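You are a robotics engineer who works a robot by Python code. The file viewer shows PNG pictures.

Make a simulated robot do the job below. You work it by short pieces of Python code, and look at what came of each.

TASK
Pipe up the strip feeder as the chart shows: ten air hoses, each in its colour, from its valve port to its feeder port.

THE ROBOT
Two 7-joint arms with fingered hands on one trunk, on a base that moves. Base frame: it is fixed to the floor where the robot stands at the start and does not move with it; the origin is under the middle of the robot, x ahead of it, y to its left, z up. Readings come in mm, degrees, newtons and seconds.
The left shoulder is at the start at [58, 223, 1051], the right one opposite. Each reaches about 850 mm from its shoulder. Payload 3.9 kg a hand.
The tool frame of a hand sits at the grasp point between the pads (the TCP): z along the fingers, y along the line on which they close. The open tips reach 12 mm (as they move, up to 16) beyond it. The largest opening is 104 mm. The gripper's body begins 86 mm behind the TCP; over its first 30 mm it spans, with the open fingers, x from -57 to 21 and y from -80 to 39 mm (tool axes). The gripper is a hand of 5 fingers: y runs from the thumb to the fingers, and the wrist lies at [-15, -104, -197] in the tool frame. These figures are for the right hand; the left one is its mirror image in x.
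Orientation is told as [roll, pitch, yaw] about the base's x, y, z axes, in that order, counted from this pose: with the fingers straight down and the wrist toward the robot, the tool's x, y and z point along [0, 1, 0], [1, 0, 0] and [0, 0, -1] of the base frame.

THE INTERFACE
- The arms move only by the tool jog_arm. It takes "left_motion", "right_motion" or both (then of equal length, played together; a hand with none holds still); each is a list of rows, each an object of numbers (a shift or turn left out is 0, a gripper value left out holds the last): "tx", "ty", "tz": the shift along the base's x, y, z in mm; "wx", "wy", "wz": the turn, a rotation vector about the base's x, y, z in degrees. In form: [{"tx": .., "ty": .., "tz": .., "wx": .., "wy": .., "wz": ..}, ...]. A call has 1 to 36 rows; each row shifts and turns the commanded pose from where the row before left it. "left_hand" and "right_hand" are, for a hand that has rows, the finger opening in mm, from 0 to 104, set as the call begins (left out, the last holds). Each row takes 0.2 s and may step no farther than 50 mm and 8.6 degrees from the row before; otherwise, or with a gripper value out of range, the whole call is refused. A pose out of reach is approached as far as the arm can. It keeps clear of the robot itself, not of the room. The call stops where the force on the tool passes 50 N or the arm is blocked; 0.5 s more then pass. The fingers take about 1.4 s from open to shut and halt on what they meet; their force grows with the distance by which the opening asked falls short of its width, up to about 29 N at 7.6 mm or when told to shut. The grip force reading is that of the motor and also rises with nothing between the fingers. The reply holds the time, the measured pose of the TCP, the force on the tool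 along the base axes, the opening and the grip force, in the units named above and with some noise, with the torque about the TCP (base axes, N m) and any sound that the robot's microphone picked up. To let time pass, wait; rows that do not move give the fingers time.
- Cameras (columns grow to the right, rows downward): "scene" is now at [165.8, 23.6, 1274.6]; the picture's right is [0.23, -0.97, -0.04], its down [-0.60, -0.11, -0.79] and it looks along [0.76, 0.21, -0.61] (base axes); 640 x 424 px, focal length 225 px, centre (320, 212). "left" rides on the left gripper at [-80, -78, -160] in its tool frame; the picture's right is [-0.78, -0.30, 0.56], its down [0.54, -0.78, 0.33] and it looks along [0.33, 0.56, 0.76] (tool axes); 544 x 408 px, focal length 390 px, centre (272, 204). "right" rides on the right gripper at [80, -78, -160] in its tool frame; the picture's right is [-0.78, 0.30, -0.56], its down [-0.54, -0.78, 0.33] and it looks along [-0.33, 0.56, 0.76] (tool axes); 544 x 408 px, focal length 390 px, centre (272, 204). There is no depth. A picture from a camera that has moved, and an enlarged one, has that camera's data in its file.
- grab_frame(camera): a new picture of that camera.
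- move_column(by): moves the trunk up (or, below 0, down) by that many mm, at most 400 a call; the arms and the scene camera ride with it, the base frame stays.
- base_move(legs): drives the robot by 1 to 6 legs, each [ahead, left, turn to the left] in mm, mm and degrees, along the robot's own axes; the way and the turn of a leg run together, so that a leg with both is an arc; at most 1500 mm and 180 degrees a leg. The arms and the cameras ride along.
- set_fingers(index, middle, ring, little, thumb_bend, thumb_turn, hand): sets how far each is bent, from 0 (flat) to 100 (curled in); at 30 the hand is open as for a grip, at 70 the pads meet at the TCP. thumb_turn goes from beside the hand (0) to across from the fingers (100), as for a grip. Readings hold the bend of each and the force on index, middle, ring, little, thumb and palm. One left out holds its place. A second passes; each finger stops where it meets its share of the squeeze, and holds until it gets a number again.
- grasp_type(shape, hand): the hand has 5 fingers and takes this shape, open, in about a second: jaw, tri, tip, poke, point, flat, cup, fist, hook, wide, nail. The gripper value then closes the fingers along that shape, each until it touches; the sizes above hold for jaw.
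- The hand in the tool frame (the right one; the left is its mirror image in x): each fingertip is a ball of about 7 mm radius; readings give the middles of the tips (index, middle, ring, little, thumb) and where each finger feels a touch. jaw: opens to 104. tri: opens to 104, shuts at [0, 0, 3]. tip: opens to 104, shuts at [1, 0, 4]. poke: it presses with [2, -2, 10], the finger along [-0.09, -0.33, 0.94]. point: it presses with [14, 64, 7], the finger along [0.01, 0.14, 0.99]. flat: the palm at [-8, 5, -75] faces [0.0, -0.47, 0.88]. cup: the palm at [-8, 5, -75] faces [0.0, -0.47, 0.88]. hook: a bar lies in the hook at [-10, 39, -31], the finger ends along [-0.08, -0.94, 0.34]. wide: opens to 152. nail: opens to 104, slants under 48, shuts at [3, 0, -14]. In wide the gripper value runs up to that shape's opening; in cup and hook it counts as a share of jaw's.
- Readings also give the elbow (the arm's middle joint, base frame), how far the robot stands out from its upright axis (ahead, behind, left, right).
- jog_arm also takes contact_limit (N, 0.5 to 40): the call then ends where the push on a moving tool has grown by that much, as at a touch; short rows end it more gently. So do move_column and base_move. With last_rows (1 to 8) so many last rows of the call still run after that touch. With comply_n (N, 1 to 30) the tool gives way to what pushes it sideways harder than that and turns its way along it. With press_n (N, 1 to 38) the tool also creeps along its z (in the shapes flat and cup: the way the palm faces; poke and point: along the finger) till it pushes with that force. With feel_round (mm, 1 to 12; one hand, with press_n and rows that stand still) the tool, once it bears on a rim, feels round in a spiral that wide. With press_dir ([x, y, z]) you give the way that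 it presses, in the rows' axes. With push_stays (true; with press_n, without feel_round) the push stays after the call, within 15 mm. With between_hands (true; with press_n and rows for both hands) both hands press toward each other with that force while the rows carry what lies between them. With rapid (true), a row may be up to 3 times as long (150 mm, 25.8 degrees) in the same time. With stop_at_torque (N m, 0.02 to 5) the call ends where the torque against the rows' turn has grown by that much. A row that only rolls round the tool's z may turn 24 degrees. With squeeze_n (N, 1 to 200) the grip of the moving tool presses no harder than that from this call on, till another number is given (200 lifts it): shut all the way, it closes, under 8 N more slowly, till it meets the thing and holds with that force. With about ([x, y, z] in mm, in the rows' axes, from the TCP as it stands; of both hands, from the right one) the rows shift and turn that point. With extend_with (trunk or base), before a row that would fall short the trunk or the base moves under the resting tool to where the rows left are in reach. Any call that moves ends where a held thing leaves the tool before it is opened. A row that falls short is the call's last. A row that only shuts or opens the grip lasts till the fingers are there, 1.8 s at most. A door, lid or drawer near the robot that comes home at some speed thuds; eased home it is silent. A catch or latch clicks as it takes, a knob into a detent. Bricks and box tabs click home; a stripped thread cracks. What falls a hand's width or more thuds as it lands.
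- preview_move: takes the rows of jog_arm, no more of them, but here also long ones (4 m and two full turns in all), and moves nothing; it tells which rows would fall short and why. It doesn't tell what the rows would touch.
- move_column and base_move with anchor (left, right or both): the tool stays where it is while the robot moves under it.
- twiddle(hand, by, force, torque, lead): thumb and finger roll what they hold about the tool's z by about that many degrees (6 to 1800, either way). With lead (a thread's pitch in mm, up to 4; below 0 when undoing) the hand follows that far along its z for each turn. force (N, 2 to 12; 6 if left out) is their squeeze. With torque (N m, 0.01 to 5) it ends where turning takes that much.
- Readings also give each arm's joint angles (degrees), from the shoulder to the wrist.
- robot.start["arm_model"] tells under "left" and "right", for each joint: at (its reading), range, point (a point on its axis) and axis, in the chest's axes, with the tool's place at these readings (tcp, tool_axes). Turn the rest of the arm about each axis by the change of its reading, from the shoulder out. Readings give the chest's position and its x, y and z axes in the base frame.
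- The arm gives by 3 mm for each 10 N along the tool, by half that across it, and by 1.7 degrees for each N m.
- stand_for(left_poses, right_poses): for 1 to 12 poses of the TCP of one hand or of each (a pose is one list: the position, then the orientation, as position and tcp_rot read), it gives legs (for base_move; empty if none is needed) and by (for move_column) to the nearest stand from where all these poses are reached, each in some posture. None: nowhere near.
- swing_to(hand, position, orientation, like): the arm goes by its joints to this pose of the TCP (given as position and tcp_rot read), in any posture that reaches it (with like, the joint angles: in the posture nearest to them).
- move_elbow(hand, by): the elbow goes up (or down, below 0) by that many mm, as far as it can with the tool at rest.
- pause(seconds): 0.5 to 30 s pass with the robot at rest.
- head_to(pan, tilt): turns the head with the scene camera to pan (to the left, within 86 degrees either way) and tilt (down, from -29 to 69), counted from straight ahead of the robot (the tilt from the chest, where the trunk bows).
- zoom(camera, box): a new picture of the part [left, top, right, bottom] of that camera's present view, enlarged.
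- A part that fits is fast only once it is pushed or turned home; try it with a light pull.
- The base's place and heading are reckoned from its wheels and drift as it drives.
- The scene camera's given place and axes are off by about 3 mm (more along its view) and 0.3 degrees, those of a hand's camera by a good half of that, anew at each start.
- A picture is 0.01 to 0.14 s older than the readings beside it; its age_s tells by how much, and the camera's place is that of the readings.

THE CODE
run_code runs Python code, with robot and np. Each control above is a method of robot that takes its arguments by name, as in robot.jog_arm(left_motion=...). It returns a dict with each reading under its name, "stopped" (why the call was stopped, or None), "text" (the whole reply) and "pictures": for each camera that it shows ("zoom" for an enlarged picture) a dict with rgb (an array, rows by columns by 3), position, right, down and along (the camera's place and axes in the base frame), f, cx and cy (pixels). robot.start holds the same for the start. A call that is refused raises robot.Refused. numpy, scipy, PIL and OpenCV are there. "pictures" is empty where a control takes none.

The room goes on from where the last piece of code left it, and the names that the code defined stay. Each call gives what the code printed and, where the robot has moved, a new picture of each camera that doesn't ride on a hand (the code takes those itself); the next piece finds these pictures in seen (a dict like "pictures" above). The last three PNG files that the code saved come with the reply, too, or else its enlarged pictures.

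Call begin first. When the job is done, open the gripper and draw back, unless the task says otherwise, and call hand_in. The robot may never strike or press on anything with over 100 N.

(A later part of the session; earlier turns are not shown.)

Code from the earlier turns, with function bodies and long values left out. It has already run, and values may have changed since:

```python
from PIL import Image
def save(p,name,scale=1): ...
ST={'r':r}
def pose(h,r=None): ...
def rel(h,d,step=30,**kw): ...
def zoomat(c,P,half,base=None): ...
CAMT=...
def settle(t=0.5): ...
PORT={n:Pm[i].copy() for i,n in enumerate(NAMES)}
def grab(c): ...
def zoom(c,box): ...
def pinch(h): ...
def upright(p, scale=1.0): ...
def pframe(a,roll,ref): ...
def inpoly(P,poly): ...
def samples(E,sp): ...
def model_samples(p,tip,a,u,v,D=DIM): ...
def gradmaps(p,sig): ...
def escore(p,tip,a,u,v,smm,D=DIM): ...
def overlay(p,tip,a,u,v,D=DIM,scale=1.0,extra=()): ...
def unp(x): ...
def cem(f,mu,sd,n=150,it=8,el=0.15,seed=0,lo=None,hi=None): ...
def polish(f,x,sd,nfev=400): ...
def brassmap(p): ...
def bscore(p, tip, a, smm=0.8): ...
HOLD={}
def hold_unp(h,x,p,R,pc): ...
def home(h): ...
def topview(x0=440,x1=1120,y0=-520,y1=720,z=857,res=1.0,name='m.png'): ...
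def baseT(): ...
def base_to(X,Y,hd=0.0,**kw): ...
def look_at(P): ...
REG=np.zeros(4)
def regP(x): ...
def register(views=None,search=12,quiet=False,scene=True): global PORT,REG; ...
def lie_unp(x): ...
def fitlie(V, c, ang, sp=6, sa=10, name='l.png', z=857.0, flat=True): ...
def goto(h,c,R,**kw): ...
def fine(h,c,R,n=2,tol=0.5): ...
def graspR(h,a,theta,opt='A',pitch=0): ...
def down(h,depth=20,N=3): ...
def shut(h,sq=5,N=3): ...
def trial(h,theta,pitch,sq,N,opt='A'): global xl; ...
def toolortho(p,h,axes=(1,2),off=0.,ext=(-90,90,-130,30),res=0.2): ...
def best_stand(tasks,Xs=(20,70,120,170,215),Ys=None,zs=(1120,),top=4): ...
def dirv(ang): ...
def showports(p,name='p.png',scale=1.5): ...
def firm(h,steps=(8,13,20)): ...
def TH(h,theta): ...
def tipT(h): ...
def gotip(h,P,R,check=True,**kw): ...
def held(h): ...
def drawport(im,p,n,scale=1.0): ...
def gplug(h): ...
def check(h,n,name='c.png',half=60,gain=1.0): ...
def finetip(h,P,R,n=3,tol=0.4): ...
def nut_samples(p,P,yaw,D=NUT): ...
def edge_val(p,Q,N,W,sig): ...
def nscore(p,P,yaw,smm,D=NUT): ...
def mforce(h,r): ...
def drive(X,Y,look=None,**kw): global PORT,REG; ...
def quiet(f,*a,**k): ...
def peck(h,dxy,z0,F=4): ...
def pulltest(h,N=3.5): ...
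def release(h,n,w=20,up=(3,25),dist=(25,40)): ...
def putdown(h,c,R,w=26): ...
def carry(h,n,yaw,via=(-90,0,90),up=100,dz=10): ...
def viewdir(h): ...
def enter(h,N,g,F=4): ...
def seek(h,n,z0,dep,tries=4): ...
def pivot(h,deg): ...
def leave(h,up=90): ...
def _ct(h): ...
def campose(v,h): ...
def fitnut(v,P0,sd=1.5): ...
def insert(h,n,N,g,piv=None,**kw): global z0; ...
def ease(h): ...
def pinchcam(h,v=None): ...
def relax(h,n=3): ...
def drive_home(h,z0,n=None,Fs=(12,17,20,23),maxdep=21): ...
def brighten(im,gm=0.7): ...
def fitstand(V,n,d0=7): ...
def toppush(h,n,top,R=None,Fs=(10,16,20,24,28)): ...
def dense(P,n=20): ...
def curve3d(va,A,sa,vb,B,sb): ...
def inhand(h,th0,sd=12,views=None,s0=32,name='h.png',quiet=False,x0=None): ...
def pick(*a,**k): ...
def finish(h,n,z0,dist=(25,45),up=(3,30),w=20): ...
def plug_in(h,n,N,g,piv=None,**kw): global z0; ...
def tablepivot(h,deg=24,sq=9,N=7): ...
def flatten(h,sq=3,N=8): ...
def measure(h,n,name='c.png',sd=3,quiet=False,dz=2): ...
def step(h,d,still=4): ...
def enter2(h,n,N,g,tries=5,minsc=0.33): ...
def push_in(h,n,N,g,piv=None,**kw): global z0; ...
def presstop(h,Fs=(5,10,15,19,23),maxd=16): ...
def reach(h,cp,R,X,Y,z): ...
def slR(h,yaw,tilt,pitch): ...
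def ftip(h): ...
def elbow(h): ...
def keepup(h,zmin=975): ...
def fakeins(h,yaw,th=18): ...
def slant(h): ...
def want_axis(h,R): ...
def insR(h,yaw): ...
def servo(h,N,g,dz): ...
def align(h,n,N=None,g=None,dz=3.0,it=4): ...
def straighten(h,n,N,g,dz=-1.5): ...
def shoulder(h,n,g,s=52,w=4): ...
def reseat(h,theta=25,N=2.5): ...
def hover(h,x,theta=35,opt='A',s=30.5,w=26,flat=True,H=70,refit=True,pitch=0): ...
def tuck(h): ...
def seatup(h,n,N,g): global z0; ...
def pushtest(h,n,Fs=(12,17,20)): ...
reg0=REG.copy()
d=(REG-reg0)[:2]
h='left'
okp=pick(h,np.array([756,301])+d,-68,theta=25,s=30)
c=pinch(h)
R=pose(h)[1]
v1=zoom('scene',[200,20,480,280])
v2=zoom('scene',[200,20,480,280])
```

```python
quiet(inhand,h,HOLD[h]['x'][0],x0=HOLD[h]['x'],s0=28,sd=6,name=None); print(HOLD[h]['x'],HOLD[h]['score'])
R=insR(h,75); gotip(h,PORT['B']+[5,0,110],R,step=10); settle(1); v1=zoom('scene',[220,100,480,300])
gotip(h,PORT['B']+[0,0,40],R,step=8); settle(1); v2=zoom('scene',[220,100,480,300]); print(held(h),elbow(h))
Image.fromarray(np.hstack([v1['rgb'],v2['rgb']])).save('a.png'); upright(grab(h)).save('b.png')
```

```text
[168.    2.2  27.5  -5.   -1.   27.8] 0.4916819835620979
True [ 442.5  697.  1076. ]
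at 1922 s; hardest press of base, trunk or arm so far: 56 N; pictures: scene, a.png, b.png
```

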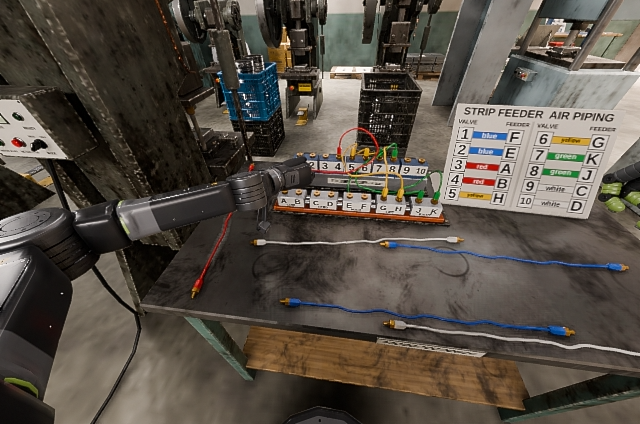

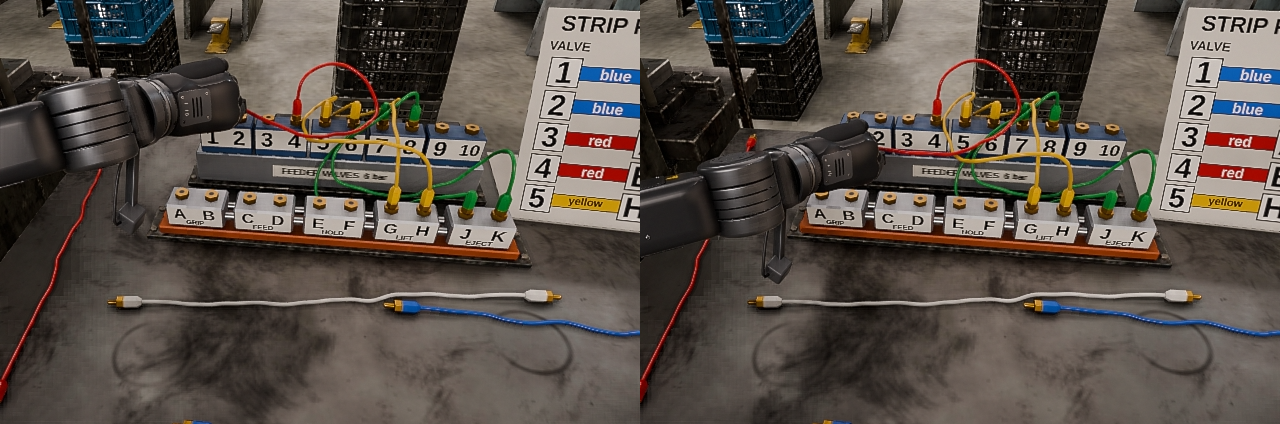

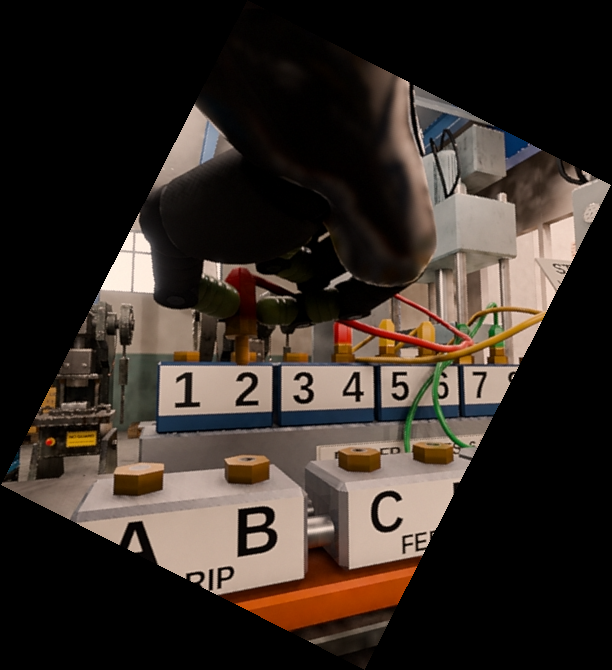

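```python
def approach(h,n,yaw,dz=10):
    R=insR(h,yaw); gotip(h,PORT[n]+[0,0,dz],R,step=6,check=False,contact_limit=4); settle(1); print('F',ST['r'][h+'_force'],'cam',(pose(h)[0]+pose(h)[1]@CAMT[h]['p']).round())
    N,g=measure(h,n,sd=5); return align(h,n,N,g)
okk,N,g=approach(h,'B',75); print(okk)
inn=False
if okk: inn,N,g=enter2(h,'B',N,g,tries=3); print(inn)
if inn: N,g=seatup(h,'B',N,g)
```

```text
F [0.1, 0.5, -0.1] cam [653. 443. 925.]
hold [168.9   2.1  27.3  -5.7  -0.7  27.8] 0.54 | nut [ 0.1 -1.  -1.4] 0.49 | tip [ 0.7  0.4 12.3] ax [-4.8 -1.1]
hold [168.9   2.2  27.4  -5.5  -0.9  27.5] 0.55 | nut [ 0.3 -0.7 -1.8] 0.56 | tip [ 1.4 -0.1  3.4] ax [-4.8 -1.2]
True
hold [168.6   2.3  27.4  -5.7  -0.8  27.5] 0.55 | nut [ 0.2 -0.5 -2.3] 0.56 | tip [ 1.4 -0.2  1.1] ax [-4.4 -1.2]
hold [167.5   1.9  27.2  -5.9  -0.6  27.4] 0.47 | nut [ 0.2 -0.1 -1.5] 0.57 | tip [ 1.2 -0.2 -2.1] ax [-3.5 -0.6]
  try 0 depth 2.1 F [ 0.9 -0.1  1.3]
True
F [1.2 0.4 2.2]
hold [166.3   0.8  27.1  -5.9  -0.2  26.9] 0.47 | nut [ 0.  -0.3 -0.6] 0.57 | tip [ 1.1 -0.2 -3.3] ax [-2.5  0.9]
depth 8.3 [0.8 0.6 3.8]
hold [164.6   2.3  26.8  -5.8  -0.3  27.1] 0.42 | nut [-0.  -0.2 -1.6] 0.57 | tip [ 1.4 -0.2 -6.3] ax [-0.3 -0.1]
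at 1934 s; hardest press of base, trunk or arm so far: 56 N; pictures: scene, c.png
```

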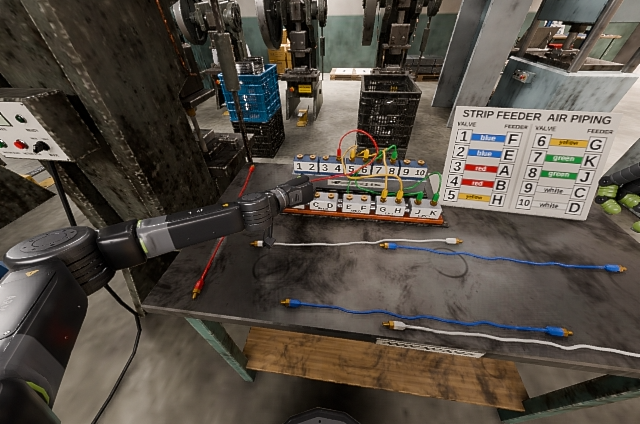

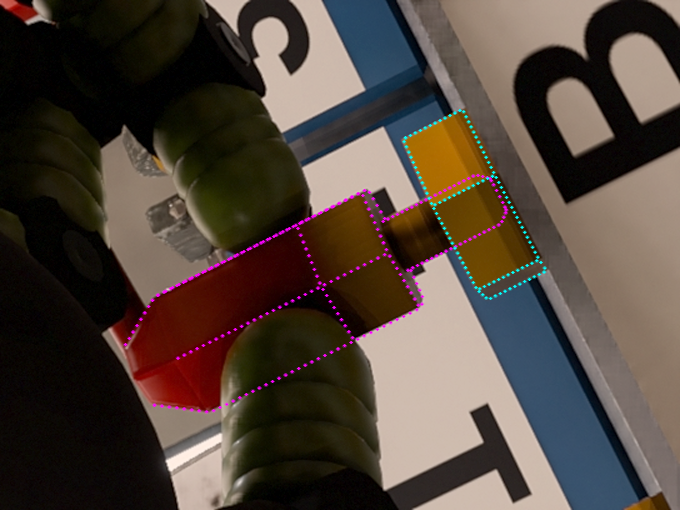

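```python
okp,N,g=pushtest(h,'B'); print(okp)
if okp:
    release(h,'B',w=20,dist=(25,40),up=(3,30)); upright(grab(h)).save('a.png')
```

```text
push 12 depth 10.2 [ 0.8  0.9 11.2] 27.9 28.2
SOUND heard snap
push 17 depth 13.9 [ 1.2  0.9 13.6] 28.0 28.5
snap True
pull [ 0.9  0.1 -4.4] steps 6
hold [159.9   5.3  27.   -6.8   0.1  26.7] 0.35 | nut [ 0.4  0.  -1.8] 0.60 | tip [  5.2  -0.8 -11.7] ax [ 4.8 -1.8]
True
at 1954 s; hardest press of base, trunk or arm so far: 56 N; pictures: scene, c.png, a.png
```

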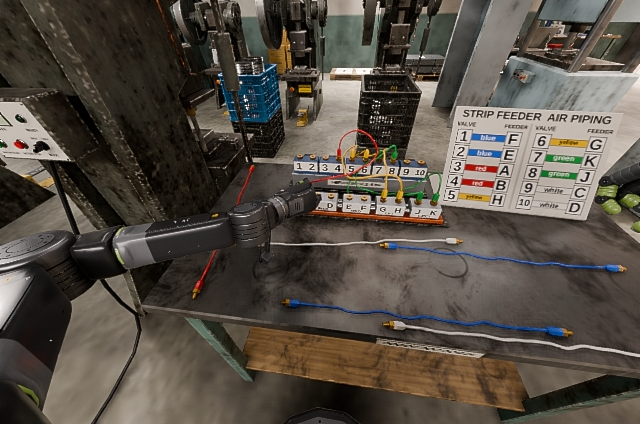

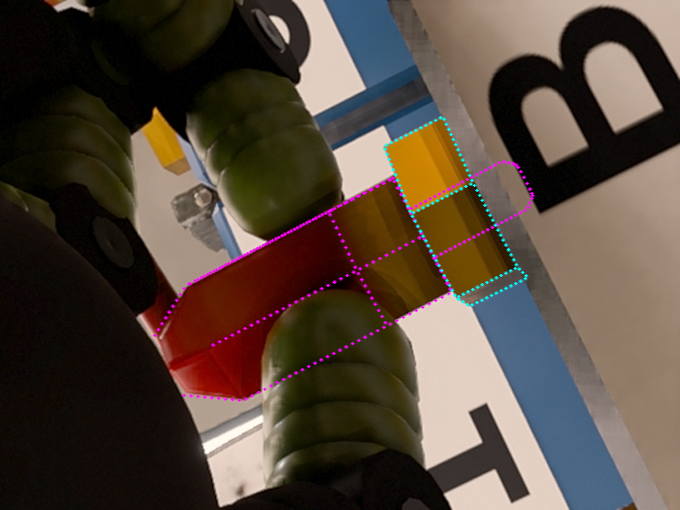

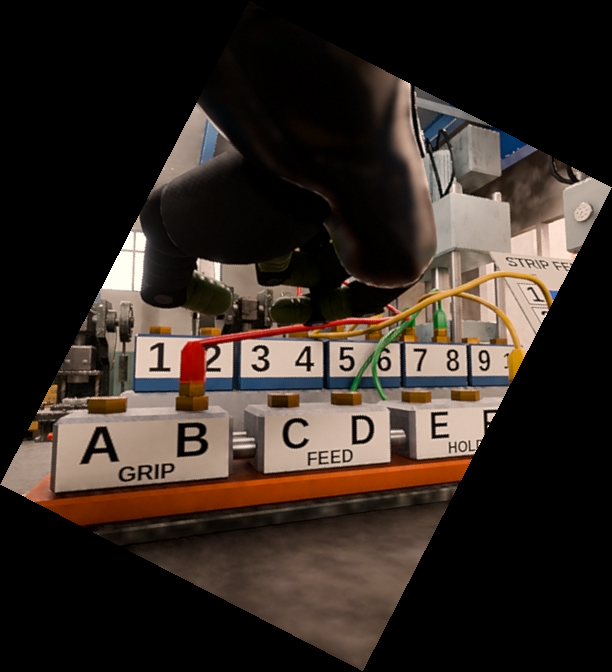

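```python
leave('left'); tuck('left')
for th in (15,24):
    best_stand([('right',[526,595,857],graspR('right',dirv(184),th))],Xs=(-130,-80,-30,20),Ys=(400,480,560),top=2)
    best_stand([('left',[526,595,857],graspR('left',dirv(184),th))],Xs=(-130,-80,-30,20),Ys=(200,300,400,480),top=2)
look_at([600,500,860]); settle(); xl=fitlie([zoomat('scene',[520,595,857],53)],[520,597],184,sp=10)
```

```text
(33, 20, 560, 1120, [33], [[77, 10, -71, 58, 103, -79, -47]])
(20, 20, 480, 1120, [20], [[79, -3, -73, 45, 104, -76, -48]])
(35, 20, 480, 1120, [35], [[73, 32, -68, 72, 107, -80, -48]])
(32, 20, 400, 1120, [32], [[74, 40, -69, 70, 112, -83, -57]])
(28, 20, 560, 1120, [28], [[79, 5, -73, 45, 110, -86, -50]])
(9, 20, 480, 1120, [9], [[82, -12, -76, 24, 113, -84, -55]])
(29, 20, 480, 1120, [29], [[76, 29, -71, 62, 114, -86, -49]])
(26, 20, 400, 1120, [26], [[78, 36, -75, 59, 119, -89, -58]])
lying [515.1 588.5 187.1 857.   -0.5   0.2] score 0.54
at 1965 s; hardest press of base, trunk or arm so far: 56 N; pictures: scene, l.png
```

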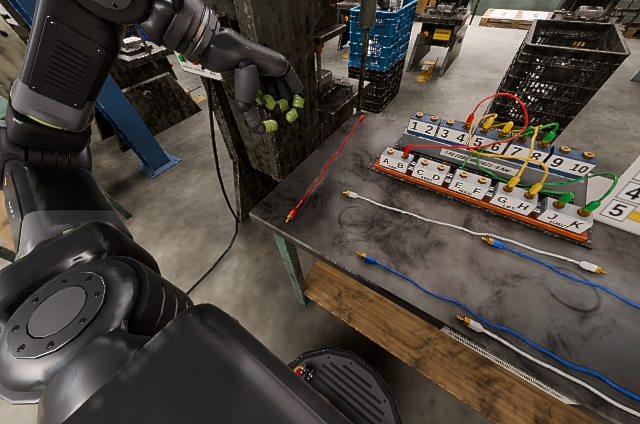

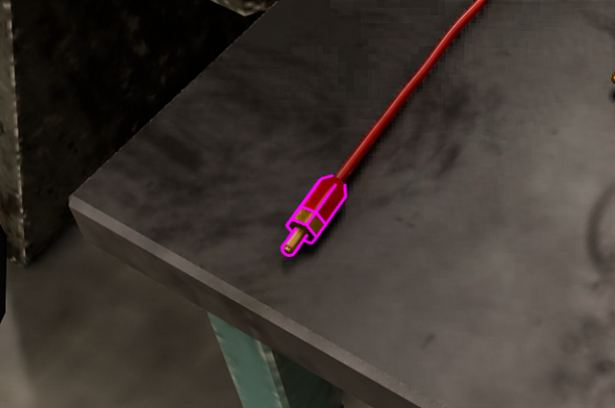

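```python
reg0=REG.copy(); c0=xl[:3].copy()
drive(60,565,look=[720,480,880]); d=(REG-reg0)[:2]; print(d)
h='right'
okp=pick(h,c0[:2]+d,c0[2],theta=22,s=33); print(okp,elbow(h))
```

```text
base [ 63.  563.    0.2]
register 13 [2.94, 9.78, 0.02, 1.09] rms 0.10
[ 5.7 -3. ]
lying [520.4 584.  187.5 857.   -0.3   0.8] score 0.53
SHORT right [2.3 4.5 0.2] 0.1
lying [520.1 583.8 187.1 857.   -0.   -0.4] score 0.62
w 25.5 F 0.1 ff [0.0, 0.0, 0.0, 0.1, 4.0, 0.1] tcp [529.8 585.5 842.6] f [0.2 1.3 3.1]
   idx [3.5, 20.6, -13.9] at [529.3 606.1 856.8]
   thb [1.5, -19.3, -14.5] at [536.2 566.8 856.6] touch [-1.8, -21.7, -7.8] d [ 0.8 -2.3 -7.5]
w 8.4 F 9.3 ff [7.1, 0.1, 0.1, 0.1, 7.4, 0.0] tcp [529.4 585.4 866.3] f [ 0.1  0.2 -0.4]
   idx [3.4, 11.2, -13.2] at [529.9 596.7 879.9] touch [3.7, 5.8, -12.0] d [-0.1 -5.4 -1. ]
   thb [2.9, -14.2, -15.1] at [534.1 571.6 881.3] touch [2.7, -9.6, -12.1] d [-1.5  4.5 -2.8]
inhand right th,ph,s,n,y,roll [19.3 -0.5 34.7  4.  -1.9 25.6] score 0.57
True [ 418.5  277.5 1097.4]
at 1991 s; hardest press of base, trunk or arm so far: 56 N; pictures: scene, pk.png
```

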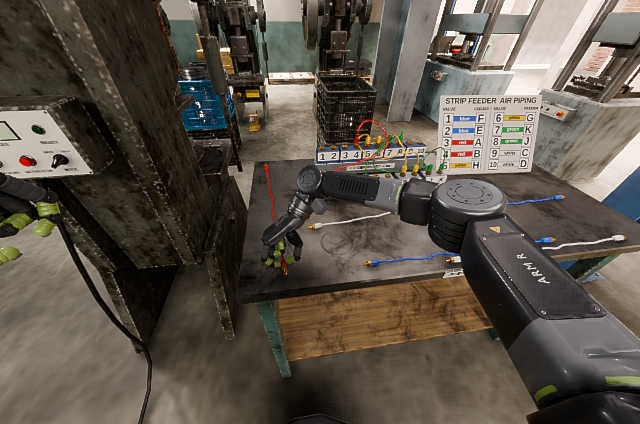

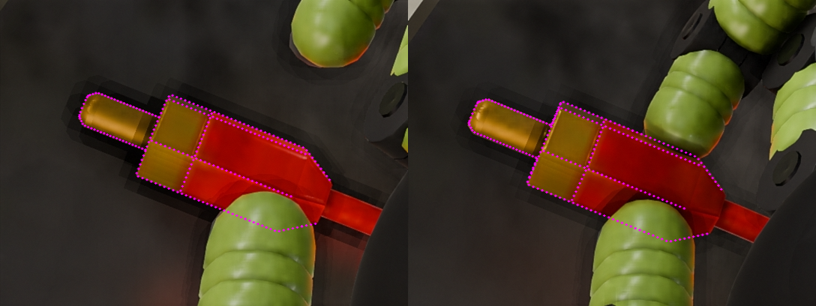

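```python
for P,ang,tl in (([450,590,960],180,22),([450,600,1120],160,25),([460,600,1240],140,25)):
    R=graspR(h,dirv(ang),tl); goto(h,P,R,step=12,astep=4); print(held(h),ST['r']['right_force'],elbow(h))
settle(); look_at([760,560,880]); inhand(h,HOLD[h]['x'][0],x0=HOLD[h]['x'],s0=34,sd=8)
save(zoomat('scene',[760,560,860],120),'a.png')
```

```text
True [0.8, -0.9, -0.3] [ 397.1  218.5 1166.2]
True [-0.3, 0.5, -0.5] [ 360.8  199.8 1247.9]
True [-0.3, 0.4, 0.0] [ 315.3  207.1 1316.9]
inhand right th,ph,s,n,y,roll [ 13.    2.6  34.1   4.8  -1.5 -27.4] score 0.54
at 2001 s; hardest press of base, trunk or arm so far: 56 N; pictures: scene, h.png, a.png
```

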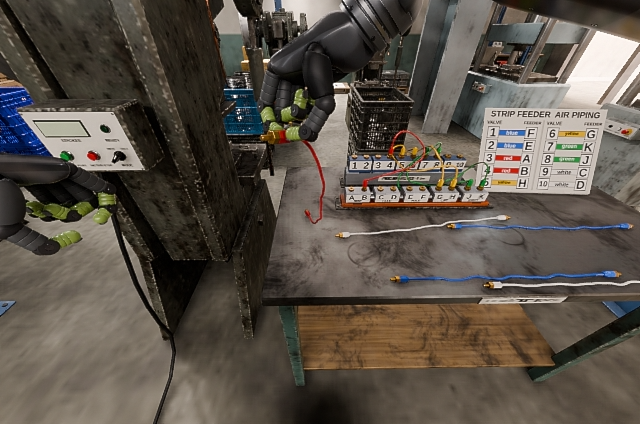

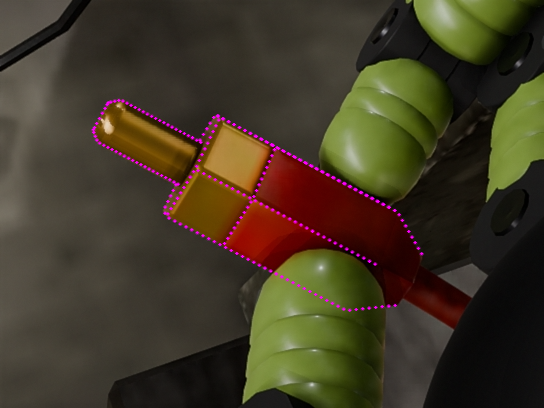

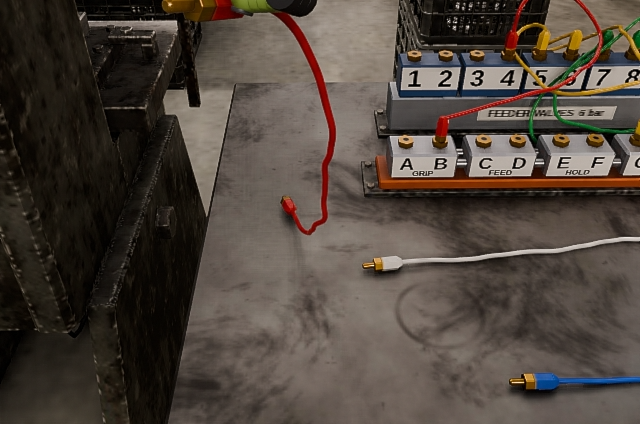

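```python
S1=grab('scene')
goto(h,[560,450,1220],graspR(h,dirv(120),15),step=12,astep=4); goto(h,[660,270,1220],graspR(h,dirv(110),5),step=10,astep=4); settle()
print(held(h),elbow(h)); v1=zoomat('scene',[760,560,860],80)
save(v1,'a.png')
```

```text
True [ 296.7  146.5 1284.2]
at 2010 s; hardest press of base, trunk or arm so far: 56 N; pictures: scene, a.png
```

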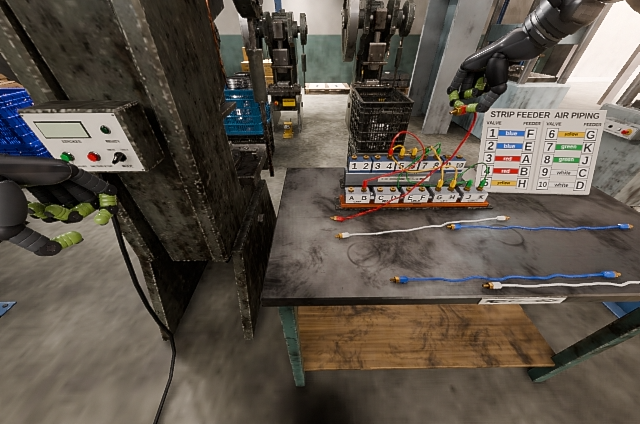

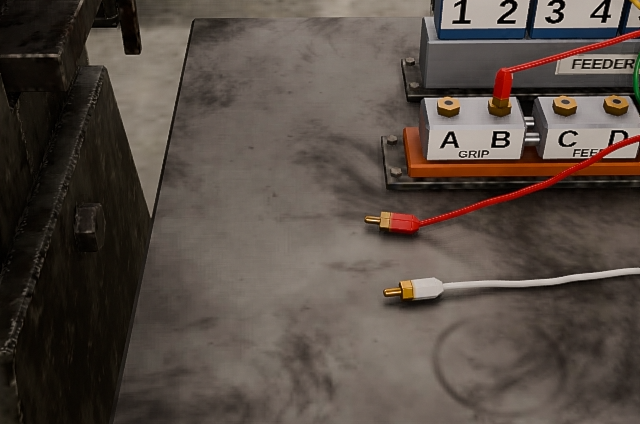

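```python
THMIN=11.
goto(h,[660,380,1190],graspR(h,dirv(115),0),step=12,astep=4)
drive(205,505,look=[880,380,950]); print(held(h),pinch(h),elbow(h))
goto(h,[840,400,1150],insR(h,65),step=10,astep=4); print(held(h),elbow(h))
inhand(h,HOLD[h]['x'][0],x0=HOLD[h]['x'],s0=34,sd=10,name=None)
R=insR(h,65); gotip(h,PORT['3']+[-25,35,60],R,step=10); settle(1); print(elbow(h))
inhand(h,HOLD[h]['x'][0],x0=HOLD[h]['x'],s0=34,sd=8,name=None)
upright(grab(h)).save('a.png'); save(zoomat('scene',[880,380,960],120),'b.png')
```

```text
base [202.3 506.5  -0.1]
register 11 [0.71, 12.65, 0.02, 1.12] rms 0.09
True [ 801.2  325.3 1190.2] [ 461.   119.7 1303.2]
True [ 472.7  140.4 1299.7]
inhand right th,ph,s,n,y,roll [  9.7   3.   33.9   6.1  -2.6 -28.5] score 0.59
[ 527.9  167.  1218.9]
inhand right th,ph,s,n,y,roll [ 10.    4.9  34.2   5.5  -2.8 -28.5] score 0.62
at 2025 s; hardest press of base, trunk or arm so far: 56 N; pictures: scene, a.png, b.png
```

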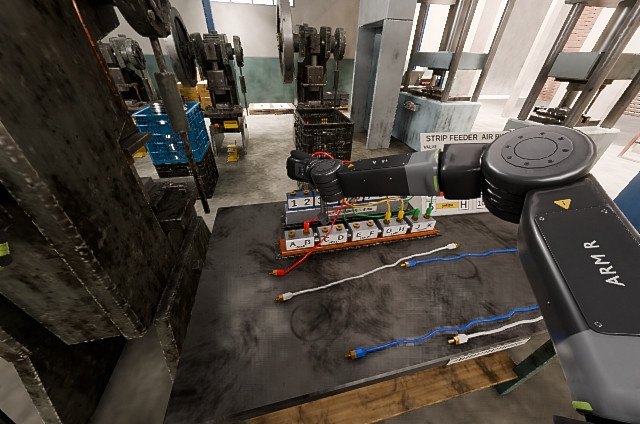

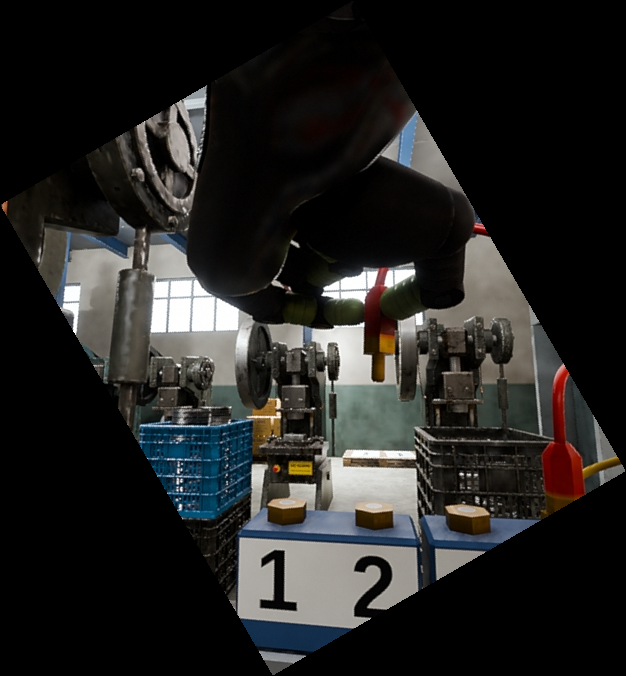

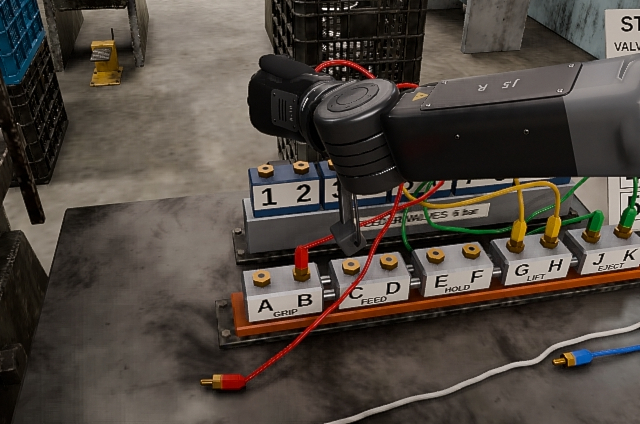

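```python
THMIN=12.
R=insR(h,65); gotip(h,PORT['3']+[-8,25,16],R,step=8,contact_limit=4)
okk,N,g=approach(h,'3',65); print(okk)
inn=False
if okk: inn,N,g=enter2(h,'3',N,g,tries=3); print(inn)
if inn: N,g=seatup(h,'3',N,g)
upright(grab(h)).save('a.png')
```

```text
F [-0.3, 0.0, -1.0] cam [787. 343. 977.]
hold [ 10.2   4.7  34.1   6.4  -2.3 -28.4] 0.60 | nut [ 0.1 -1.5 -1. ] 0.62 | tip [2.5 2.9 9.6] ax [-1.7  0.5]
hold [ 10.6   3.6  33.9   6.7  -2.  -28. ] 0.60 | nut [ 0.4 -1.4 -1.5] 0.63 | tip [ 1.2 -0.9  4.4] ax [-1.8 -0.6]
hold [ 10.6   3.3  33.8   6.5  -2.1 -27.6] 0.61 | nut [ 0.4 -1.2 -0.3] 0.61 | tip [ 0.7 -0.5  2.5] ax [-2.  -0.9]
True
hold [ 10.4   3.2  33.9   6.4  -2.2 -27.9] 0.60 | nut [ 0.1 -0.9 -0. ] 0.61 | tip [-0.1 -0.1  1.2] ax [-2. -1.]
hold [ 11.8   3.2  33.7   6.6  -1.9 -27.6] 0.53 | nut [-0. -1. -0.] 0.61 | tip [ 1.8  0.1 -1.8] ax [-0.8 -1.5]
  try 0 depth 1.8 F [0.6 0.4 0.6]
True
depth 7.4 [-0.1  0.   3.4]
hold [ 13.3   1.8  31.2   6.2  -1.4 -27.1] 0.50 | nut [-0.1 -0.8 -0.4] 0.62 | tip [ 2.1  0.1 -3.9] ax [-0.  -3.4]
at 2039 s; hardest press of base, trunk or arm so far: 56 N; pictures: scene, c.png, a.png
```

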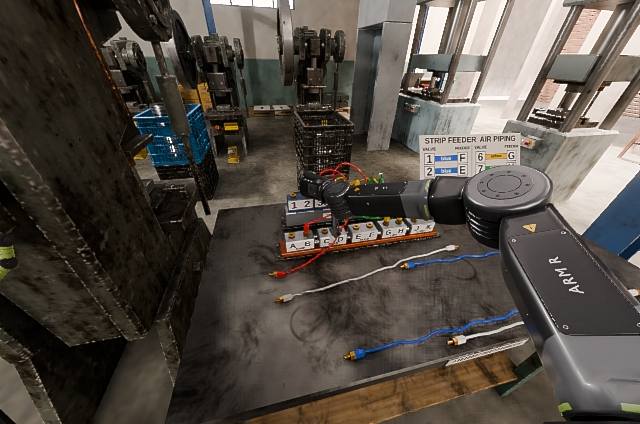

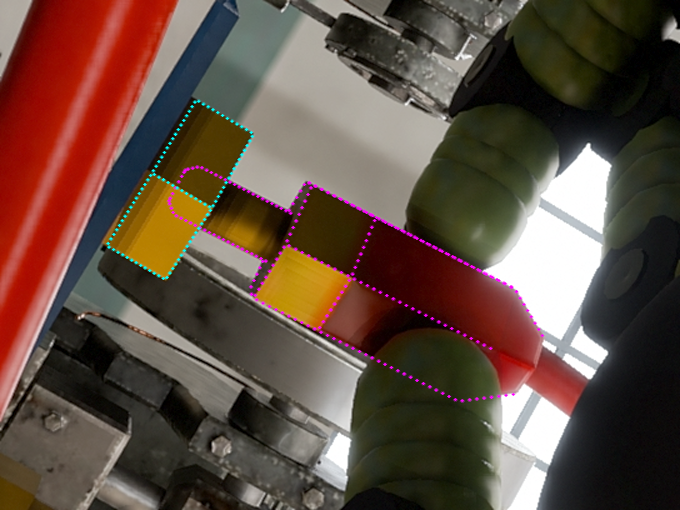

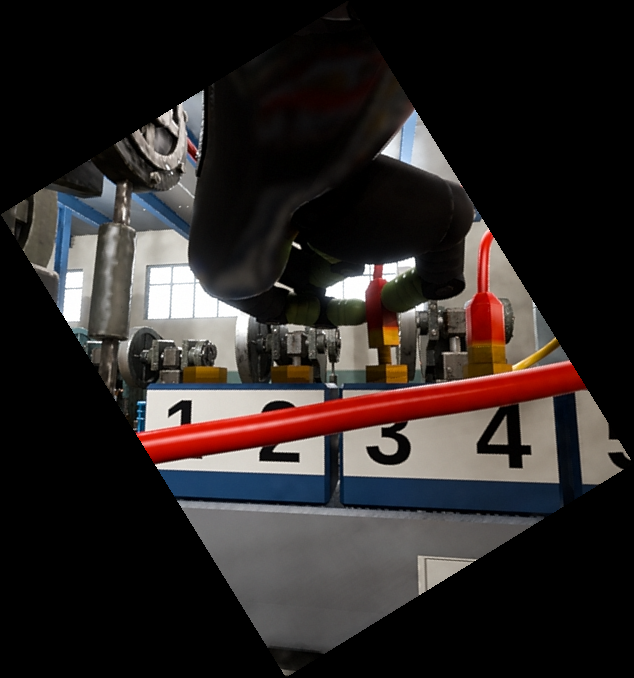

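```python
N,g=straighten(h,'3',N,g,dz=0)
z0=pose(h)[0][2]-(g[0][2]-N[2])
okp,N,g=pushtest(h,'3'); print(okp)
```

```text
F [-0.7  0.7  4.3]
hold [ 12.9   4.1  31.5   6.4  -1.2 -27.5] 0.47 | nut [ 0.2 -0.5 -1.5] 0.61 | tip [ 3.2  0.1 -6.1] ax [ 0.4 -1.2]
push 12 depth 9.2 [ 0.3  0.8 11.3] 28.5 27.9
SOUND heard snap
push 17 depth 13.3 [ 0.3  0.9 13.4] 29.1 28.2
snap True
pull [ 0.   1.6 -4.9] steps 6
hold [ 11.9   6.3  33.1   6.4  -1.9 -27.8] 0.36 | nut [-0.1 -0.3 -1.4] 0.18 | tip [  2.6   0.  -12.2] ax [0.5 1.1]
True
at 2053 s; hardest press of base, trunk or arm so far: 56 N; pictures: scene, c.png
```

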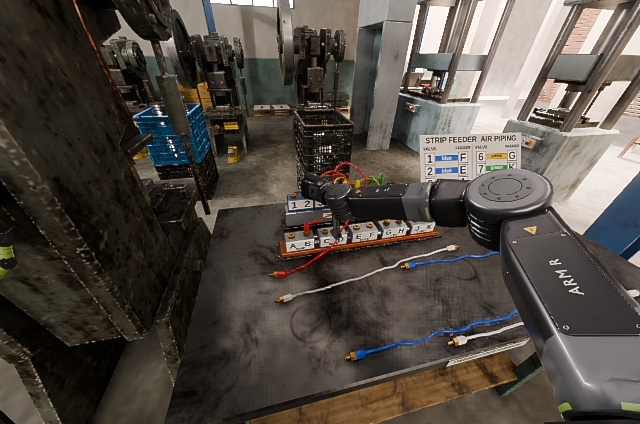

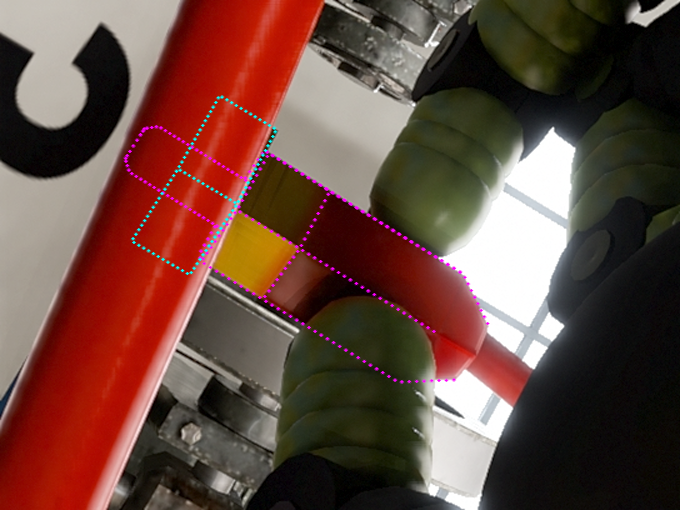

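```python
release(h,'3',w=20,dist=(22,0),up=(5,0)); r=rel(h,[-25,15,60],step=10,contact_limit=5); r=rel(h,[-30,10,50],step=12,contact_limit=5); settle()
upright(grab(h)).save('a.png'); save(zoomat('scene',[850,400,930],110),'b.png')
```

```text
at 2065 s; hardest press of base, trunk or arm so far: 56 N; pictures: scene, a.png, b.png
```

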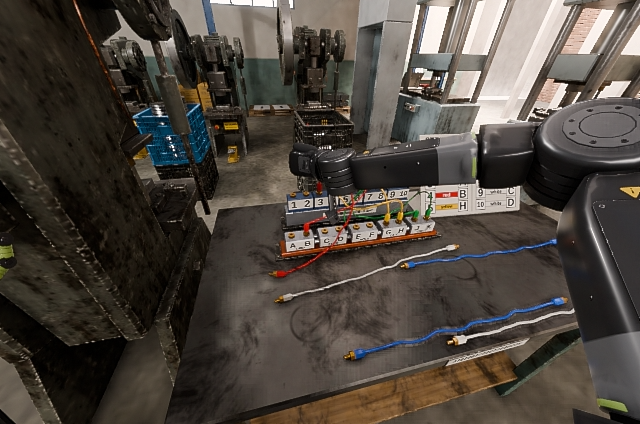

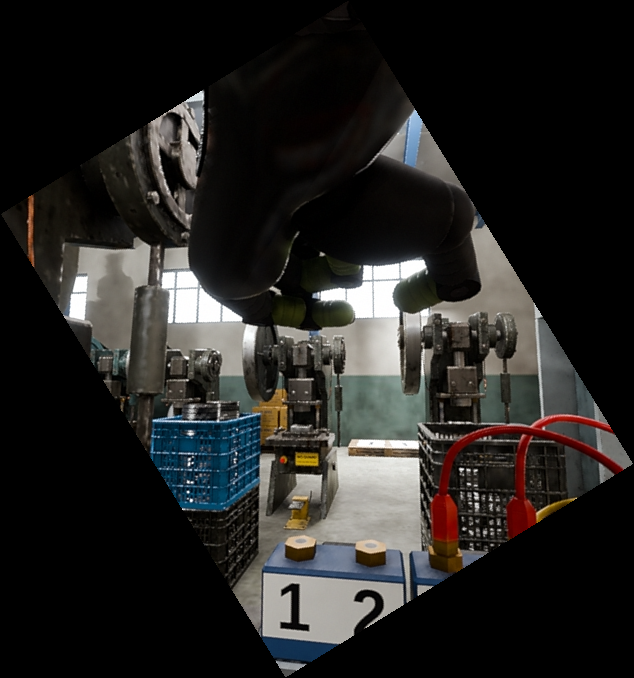

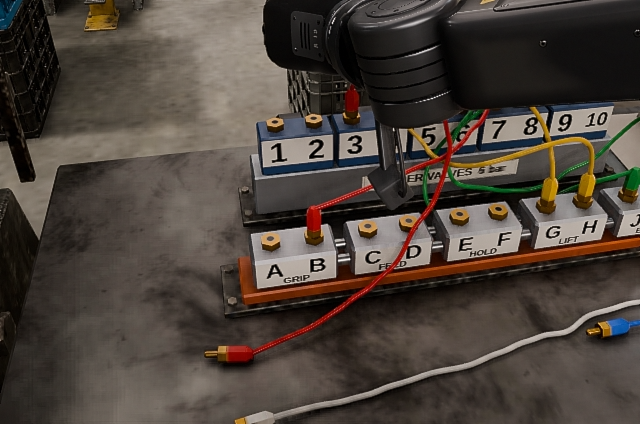

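```python
goto(h,[790,480,1120],pose(h)[1],step=20)
v=zoomat('scene',[755,522,857],53); xl=fitlie([v],[755,522],82,sp=10)
okp=pick(h,xl[:2],xl[2],theta=24,s=32); print(okp,elbow(h))
```

```text
lying [747.7 504.2  80.6 857.    0.2  -0.5] score 0.53
lying [747.4 504.2  80.7 857.   -0.1  -1.2] score 0.54
lying [745.  504.6  80.5 857.2   0.1   3.5] score 0.57
w 25.2 F 0.1 ff [1.1, 0.1, 0.0, 0.0, 2.8, 0.0] tcp [744.  497.3 843.6] f [-0.1  0.5  4.2]
   idx [1.7, 19.9, -14.1] at [762.9 489.8 857.1] touch [-2.4, 17.4, -8.2] d [-2.7 -0.9 -7.1]
   thb [2.7, -20.1, -15.4] at [723.5 496.9 858.8] touch [-1.7, -23.3, -6.8] d [-3.3  0.1 -9.6]
w 8.4 F 8.7 ff [7.8, 0.0, 0.0, 0.1, 8.3, 0.0] tcp [742.3 499.3 866.1] f [0.4 0.2 0.5]
   idx [3.4, 10.5, -14.5] at [752.2 494.8 880.7] touch [3.6, 5.4, -11.8] d [-4.8  2.1 -2.4]
   thb [2.6, -13.8, -15.2] at [728.1 497.9 881.1] touch [3.3, -9.4, -12.4] d [ 4.6  1.  -2.3]
inhand right th,ph,s,n,y,roll [21.6 -2.3 30.2  4.4 -1.8 23.5] score 0.57
True [ 530.8  134.7 1089.2]
at 2087 s; hardest press of base, trunk or arm so far: 56 N; pictures: scene, pk.png
```

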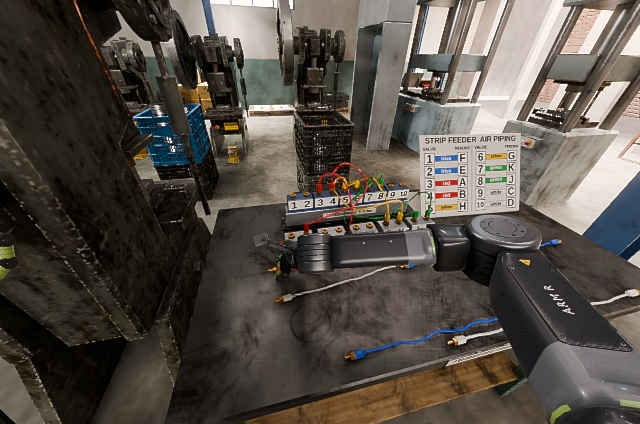

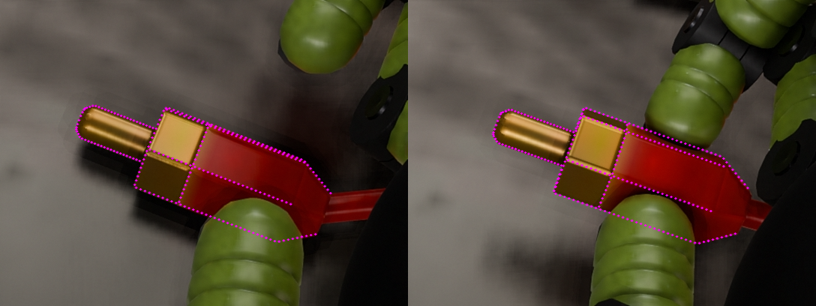

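```python
THMIN=16.
c=pinch(h); R=pose(h)[1]
goto(h,c+[0,10,120],R,step=10); keepup(h,1050)
goto(h,[820,520,1130],insR(h,55),step=12,astep=4); print(held(h),elbow(h))
goto(h,[930,540,1130],insR(h,65),step=10,astep=4); settle(1); v1=zoom('scene',[220,100,480,300])
quiet(inhand,h,HOLD[h]['x'][0],x0=HOLD[h]['x'],s0=30,sd=8,name=None); print(HOLD[h]['x'],HOLD[h]['score'])
R=insR(h,65); gotip(h,PORT['A']+[25,70,70],R,step=10); gotip(h,PORT['A']+[0,30,25],R,step=8,contact_limit=4); settle(1); v2=zoom('scene',[220,100,480,300]); print(held(h),elbow(h))
Image.fromarray(np.hstack([v1['rgb'],v2['rgb']])).save('a.png'); upright(grab(h)).save('b.png')
```

```text
True [ 517.8  250.6 1284.7]
[  9.9   2.   29.7   5.3  -1.8 -27.5] 0.5923041698339451
True [ 553.5  203.2 1168. ]
at 2108 s; hardest press of base, trunk or arm so far: 56 N; pictures: scene, a.png, b.png
```

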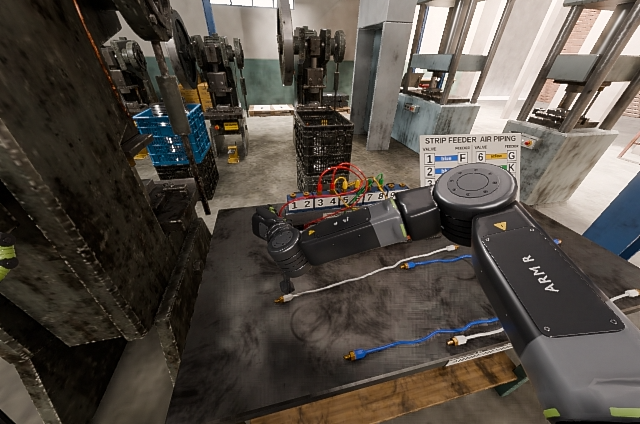

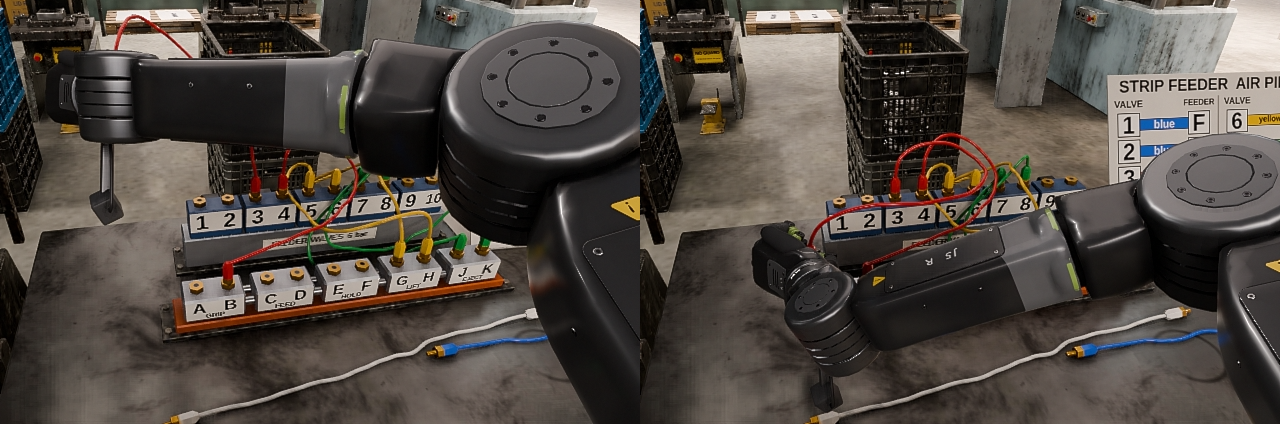

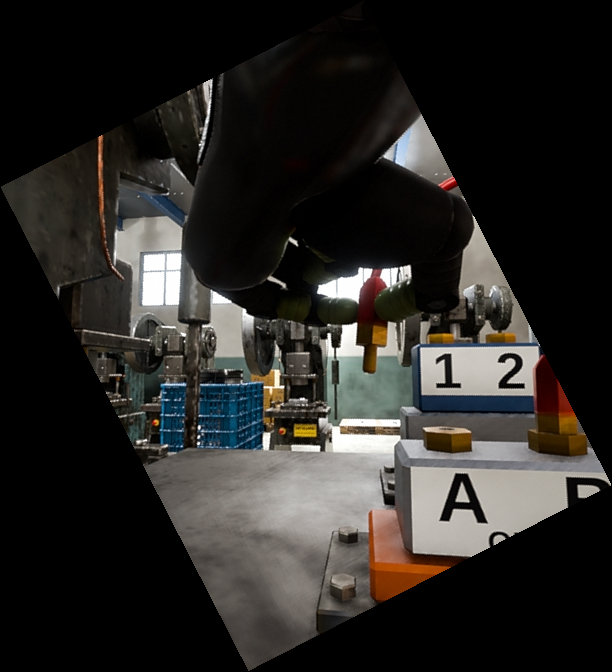

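```python
THMIN=16.5
okk,N,g=approach(h,'A',65); print(okk)
inn=False
if okk: inn,N,g=enter2(h,'A',N,g,tries=3); print(inn)
if inn: N,g=seatup(h,'A',N,g)
```

```text
F [-0.2, -0.6, 0.1] cam [652. 453. 929.]
hold [  7.9   0.6  29.6   6.4  -2.  -29.1] 0.57 | nut [-0.  -1.7 -1. ] 0.60 | tip [ 0.4  2.  11.7] ax [-8.   2.4]
hold [  7.9   0.6  29.6   6.4  -2.  -29.1] 0.58 | nut [ 0.4 -1.1 -0.8] 0.62 | tip [ 1.9 -0.2  3.1] ax [-8.1  2.3]
True
hold [  8.    0.7  29.6   6.4  -1.9 -29.1] 0.57 | nut [ 0.7 -1.5 -1.3] 0.61 | tip [1.7 0.3 1.3] ax [-8.   2.4]
hold [  9.2   2.3  28.9   6.8  -1.7 -27.7] 0.53 | nut [ 0.1 -1.1 -1.2] 0.63 | tip [ 1.7  0.1 -2.3] ax [-6.4  3.3]
  try 0 depth 2.3 F [-0.2 -0.7  2. ]
True
F [ 0.2 -2.8  2.6]
hold [ 13.6   2.3  29.2   6.2  -1.9 -26.9] 0.50 | nut [ 0.2 -1.2 -1.1] 0.61 | tip [ 0.7  0.1 -3.7] ax [-2.1  1.5]
depth 6.6 [ 0.  -3.   4.2]
hold [ 13.9   2.4  29.1   6.6  -1.7 -26.9] 0.48 | nut [ 0.3 -0.7 -0.4] 0.64 | tip [ 1.4  0.1 -6. ] ax [-1.8  1.5]
at 2119 s; hardest press of base, trunk or arm so far: 56 N; pictures: scene, c.png
```

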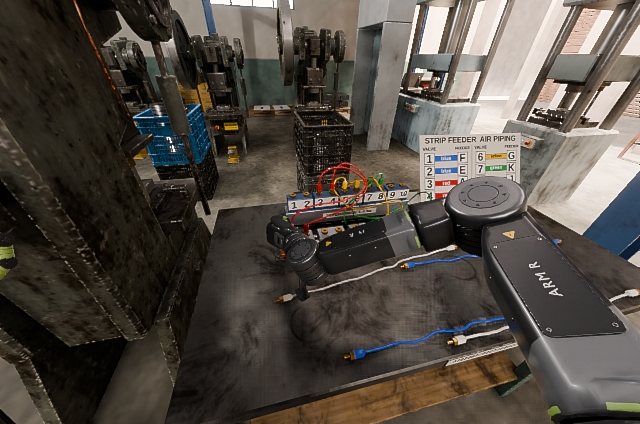

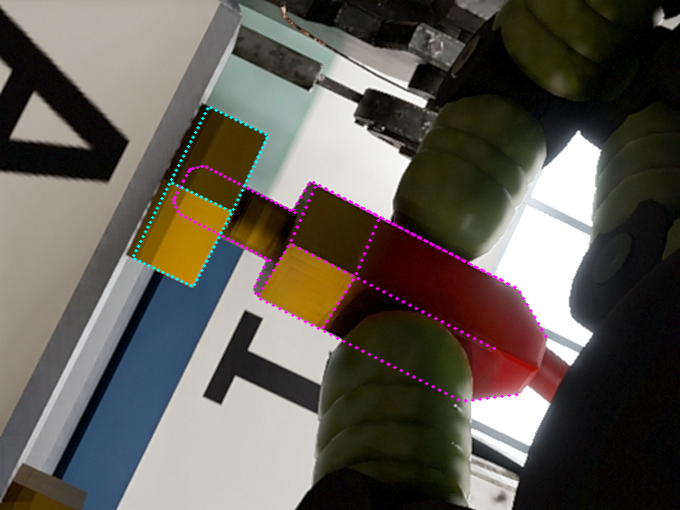

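```python
okp,N,g=pushtest(h,'A'); print(okp)
if okp:
    release(h,'A',w=20,dist=(25,30),up=(4,50)); upright(grab(h)).save('a.png')
```

```text
push 12 depth 7.4 [-0.9 -2.2 11.4] 26.7 29.5
SOUND heard snap
push 17 depth 14.0 [ 0.1 -0.6 13.2] 28.6 29.5
snap True
pull [-0.8  1.9 -5.1] steps 5
hold [ 17.8   5.6  29.5   6.3  -1.4 -27. ] 0.39 | nut [ 0.  -0.9 -0.7] 0.64 | tip [  4.7   0.2 -11.9] ax [2.9 2.6]
True
at 2140 s; hardest press of base, trunk or arm so far: 56 N; pictures: scene, c.png, a.png
```

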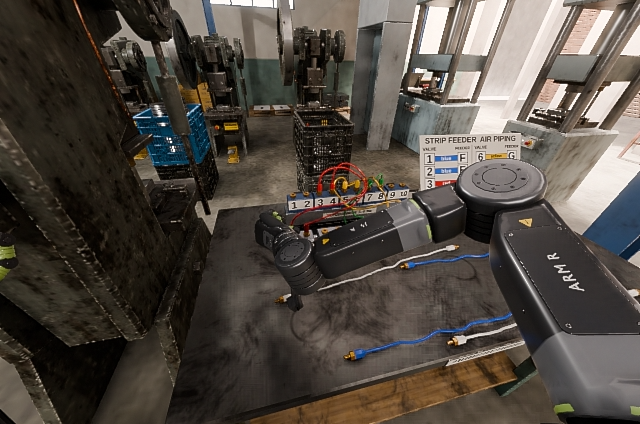

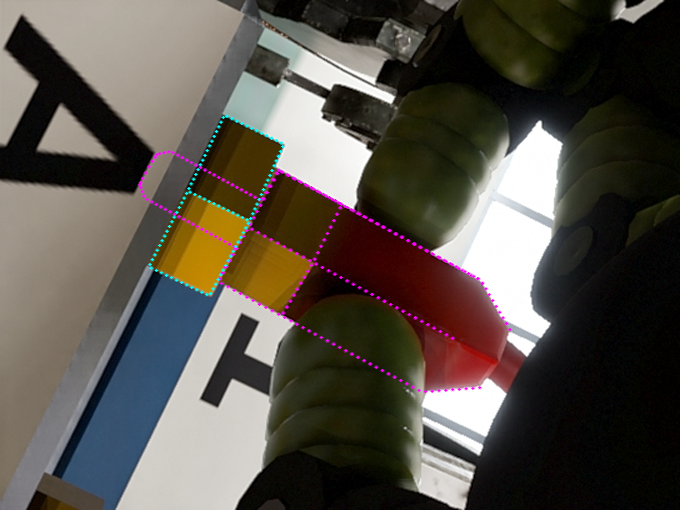

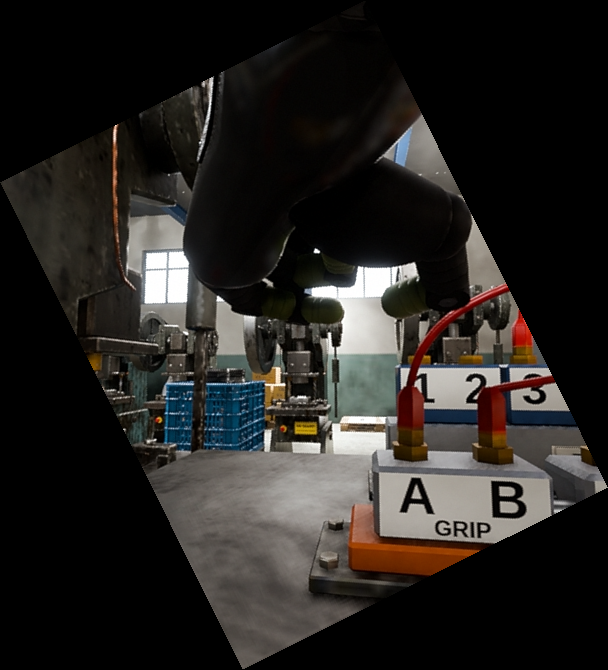

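```python
leave('right'); drive(120,200,look=[800,200,900]); home('left')
topview(440,1120,-520,720); save(zoomat('scene',[900,230,950],80),'a.png')
```

```text
base [119.5 195.7   0. ]
register 10 [1.71, 19.3, -0.02, 1.26] rms 0.08
at 2153 s; hardest press of base, trunk or arm so far: 56 N; pictures: scene, m.png, a.png
```

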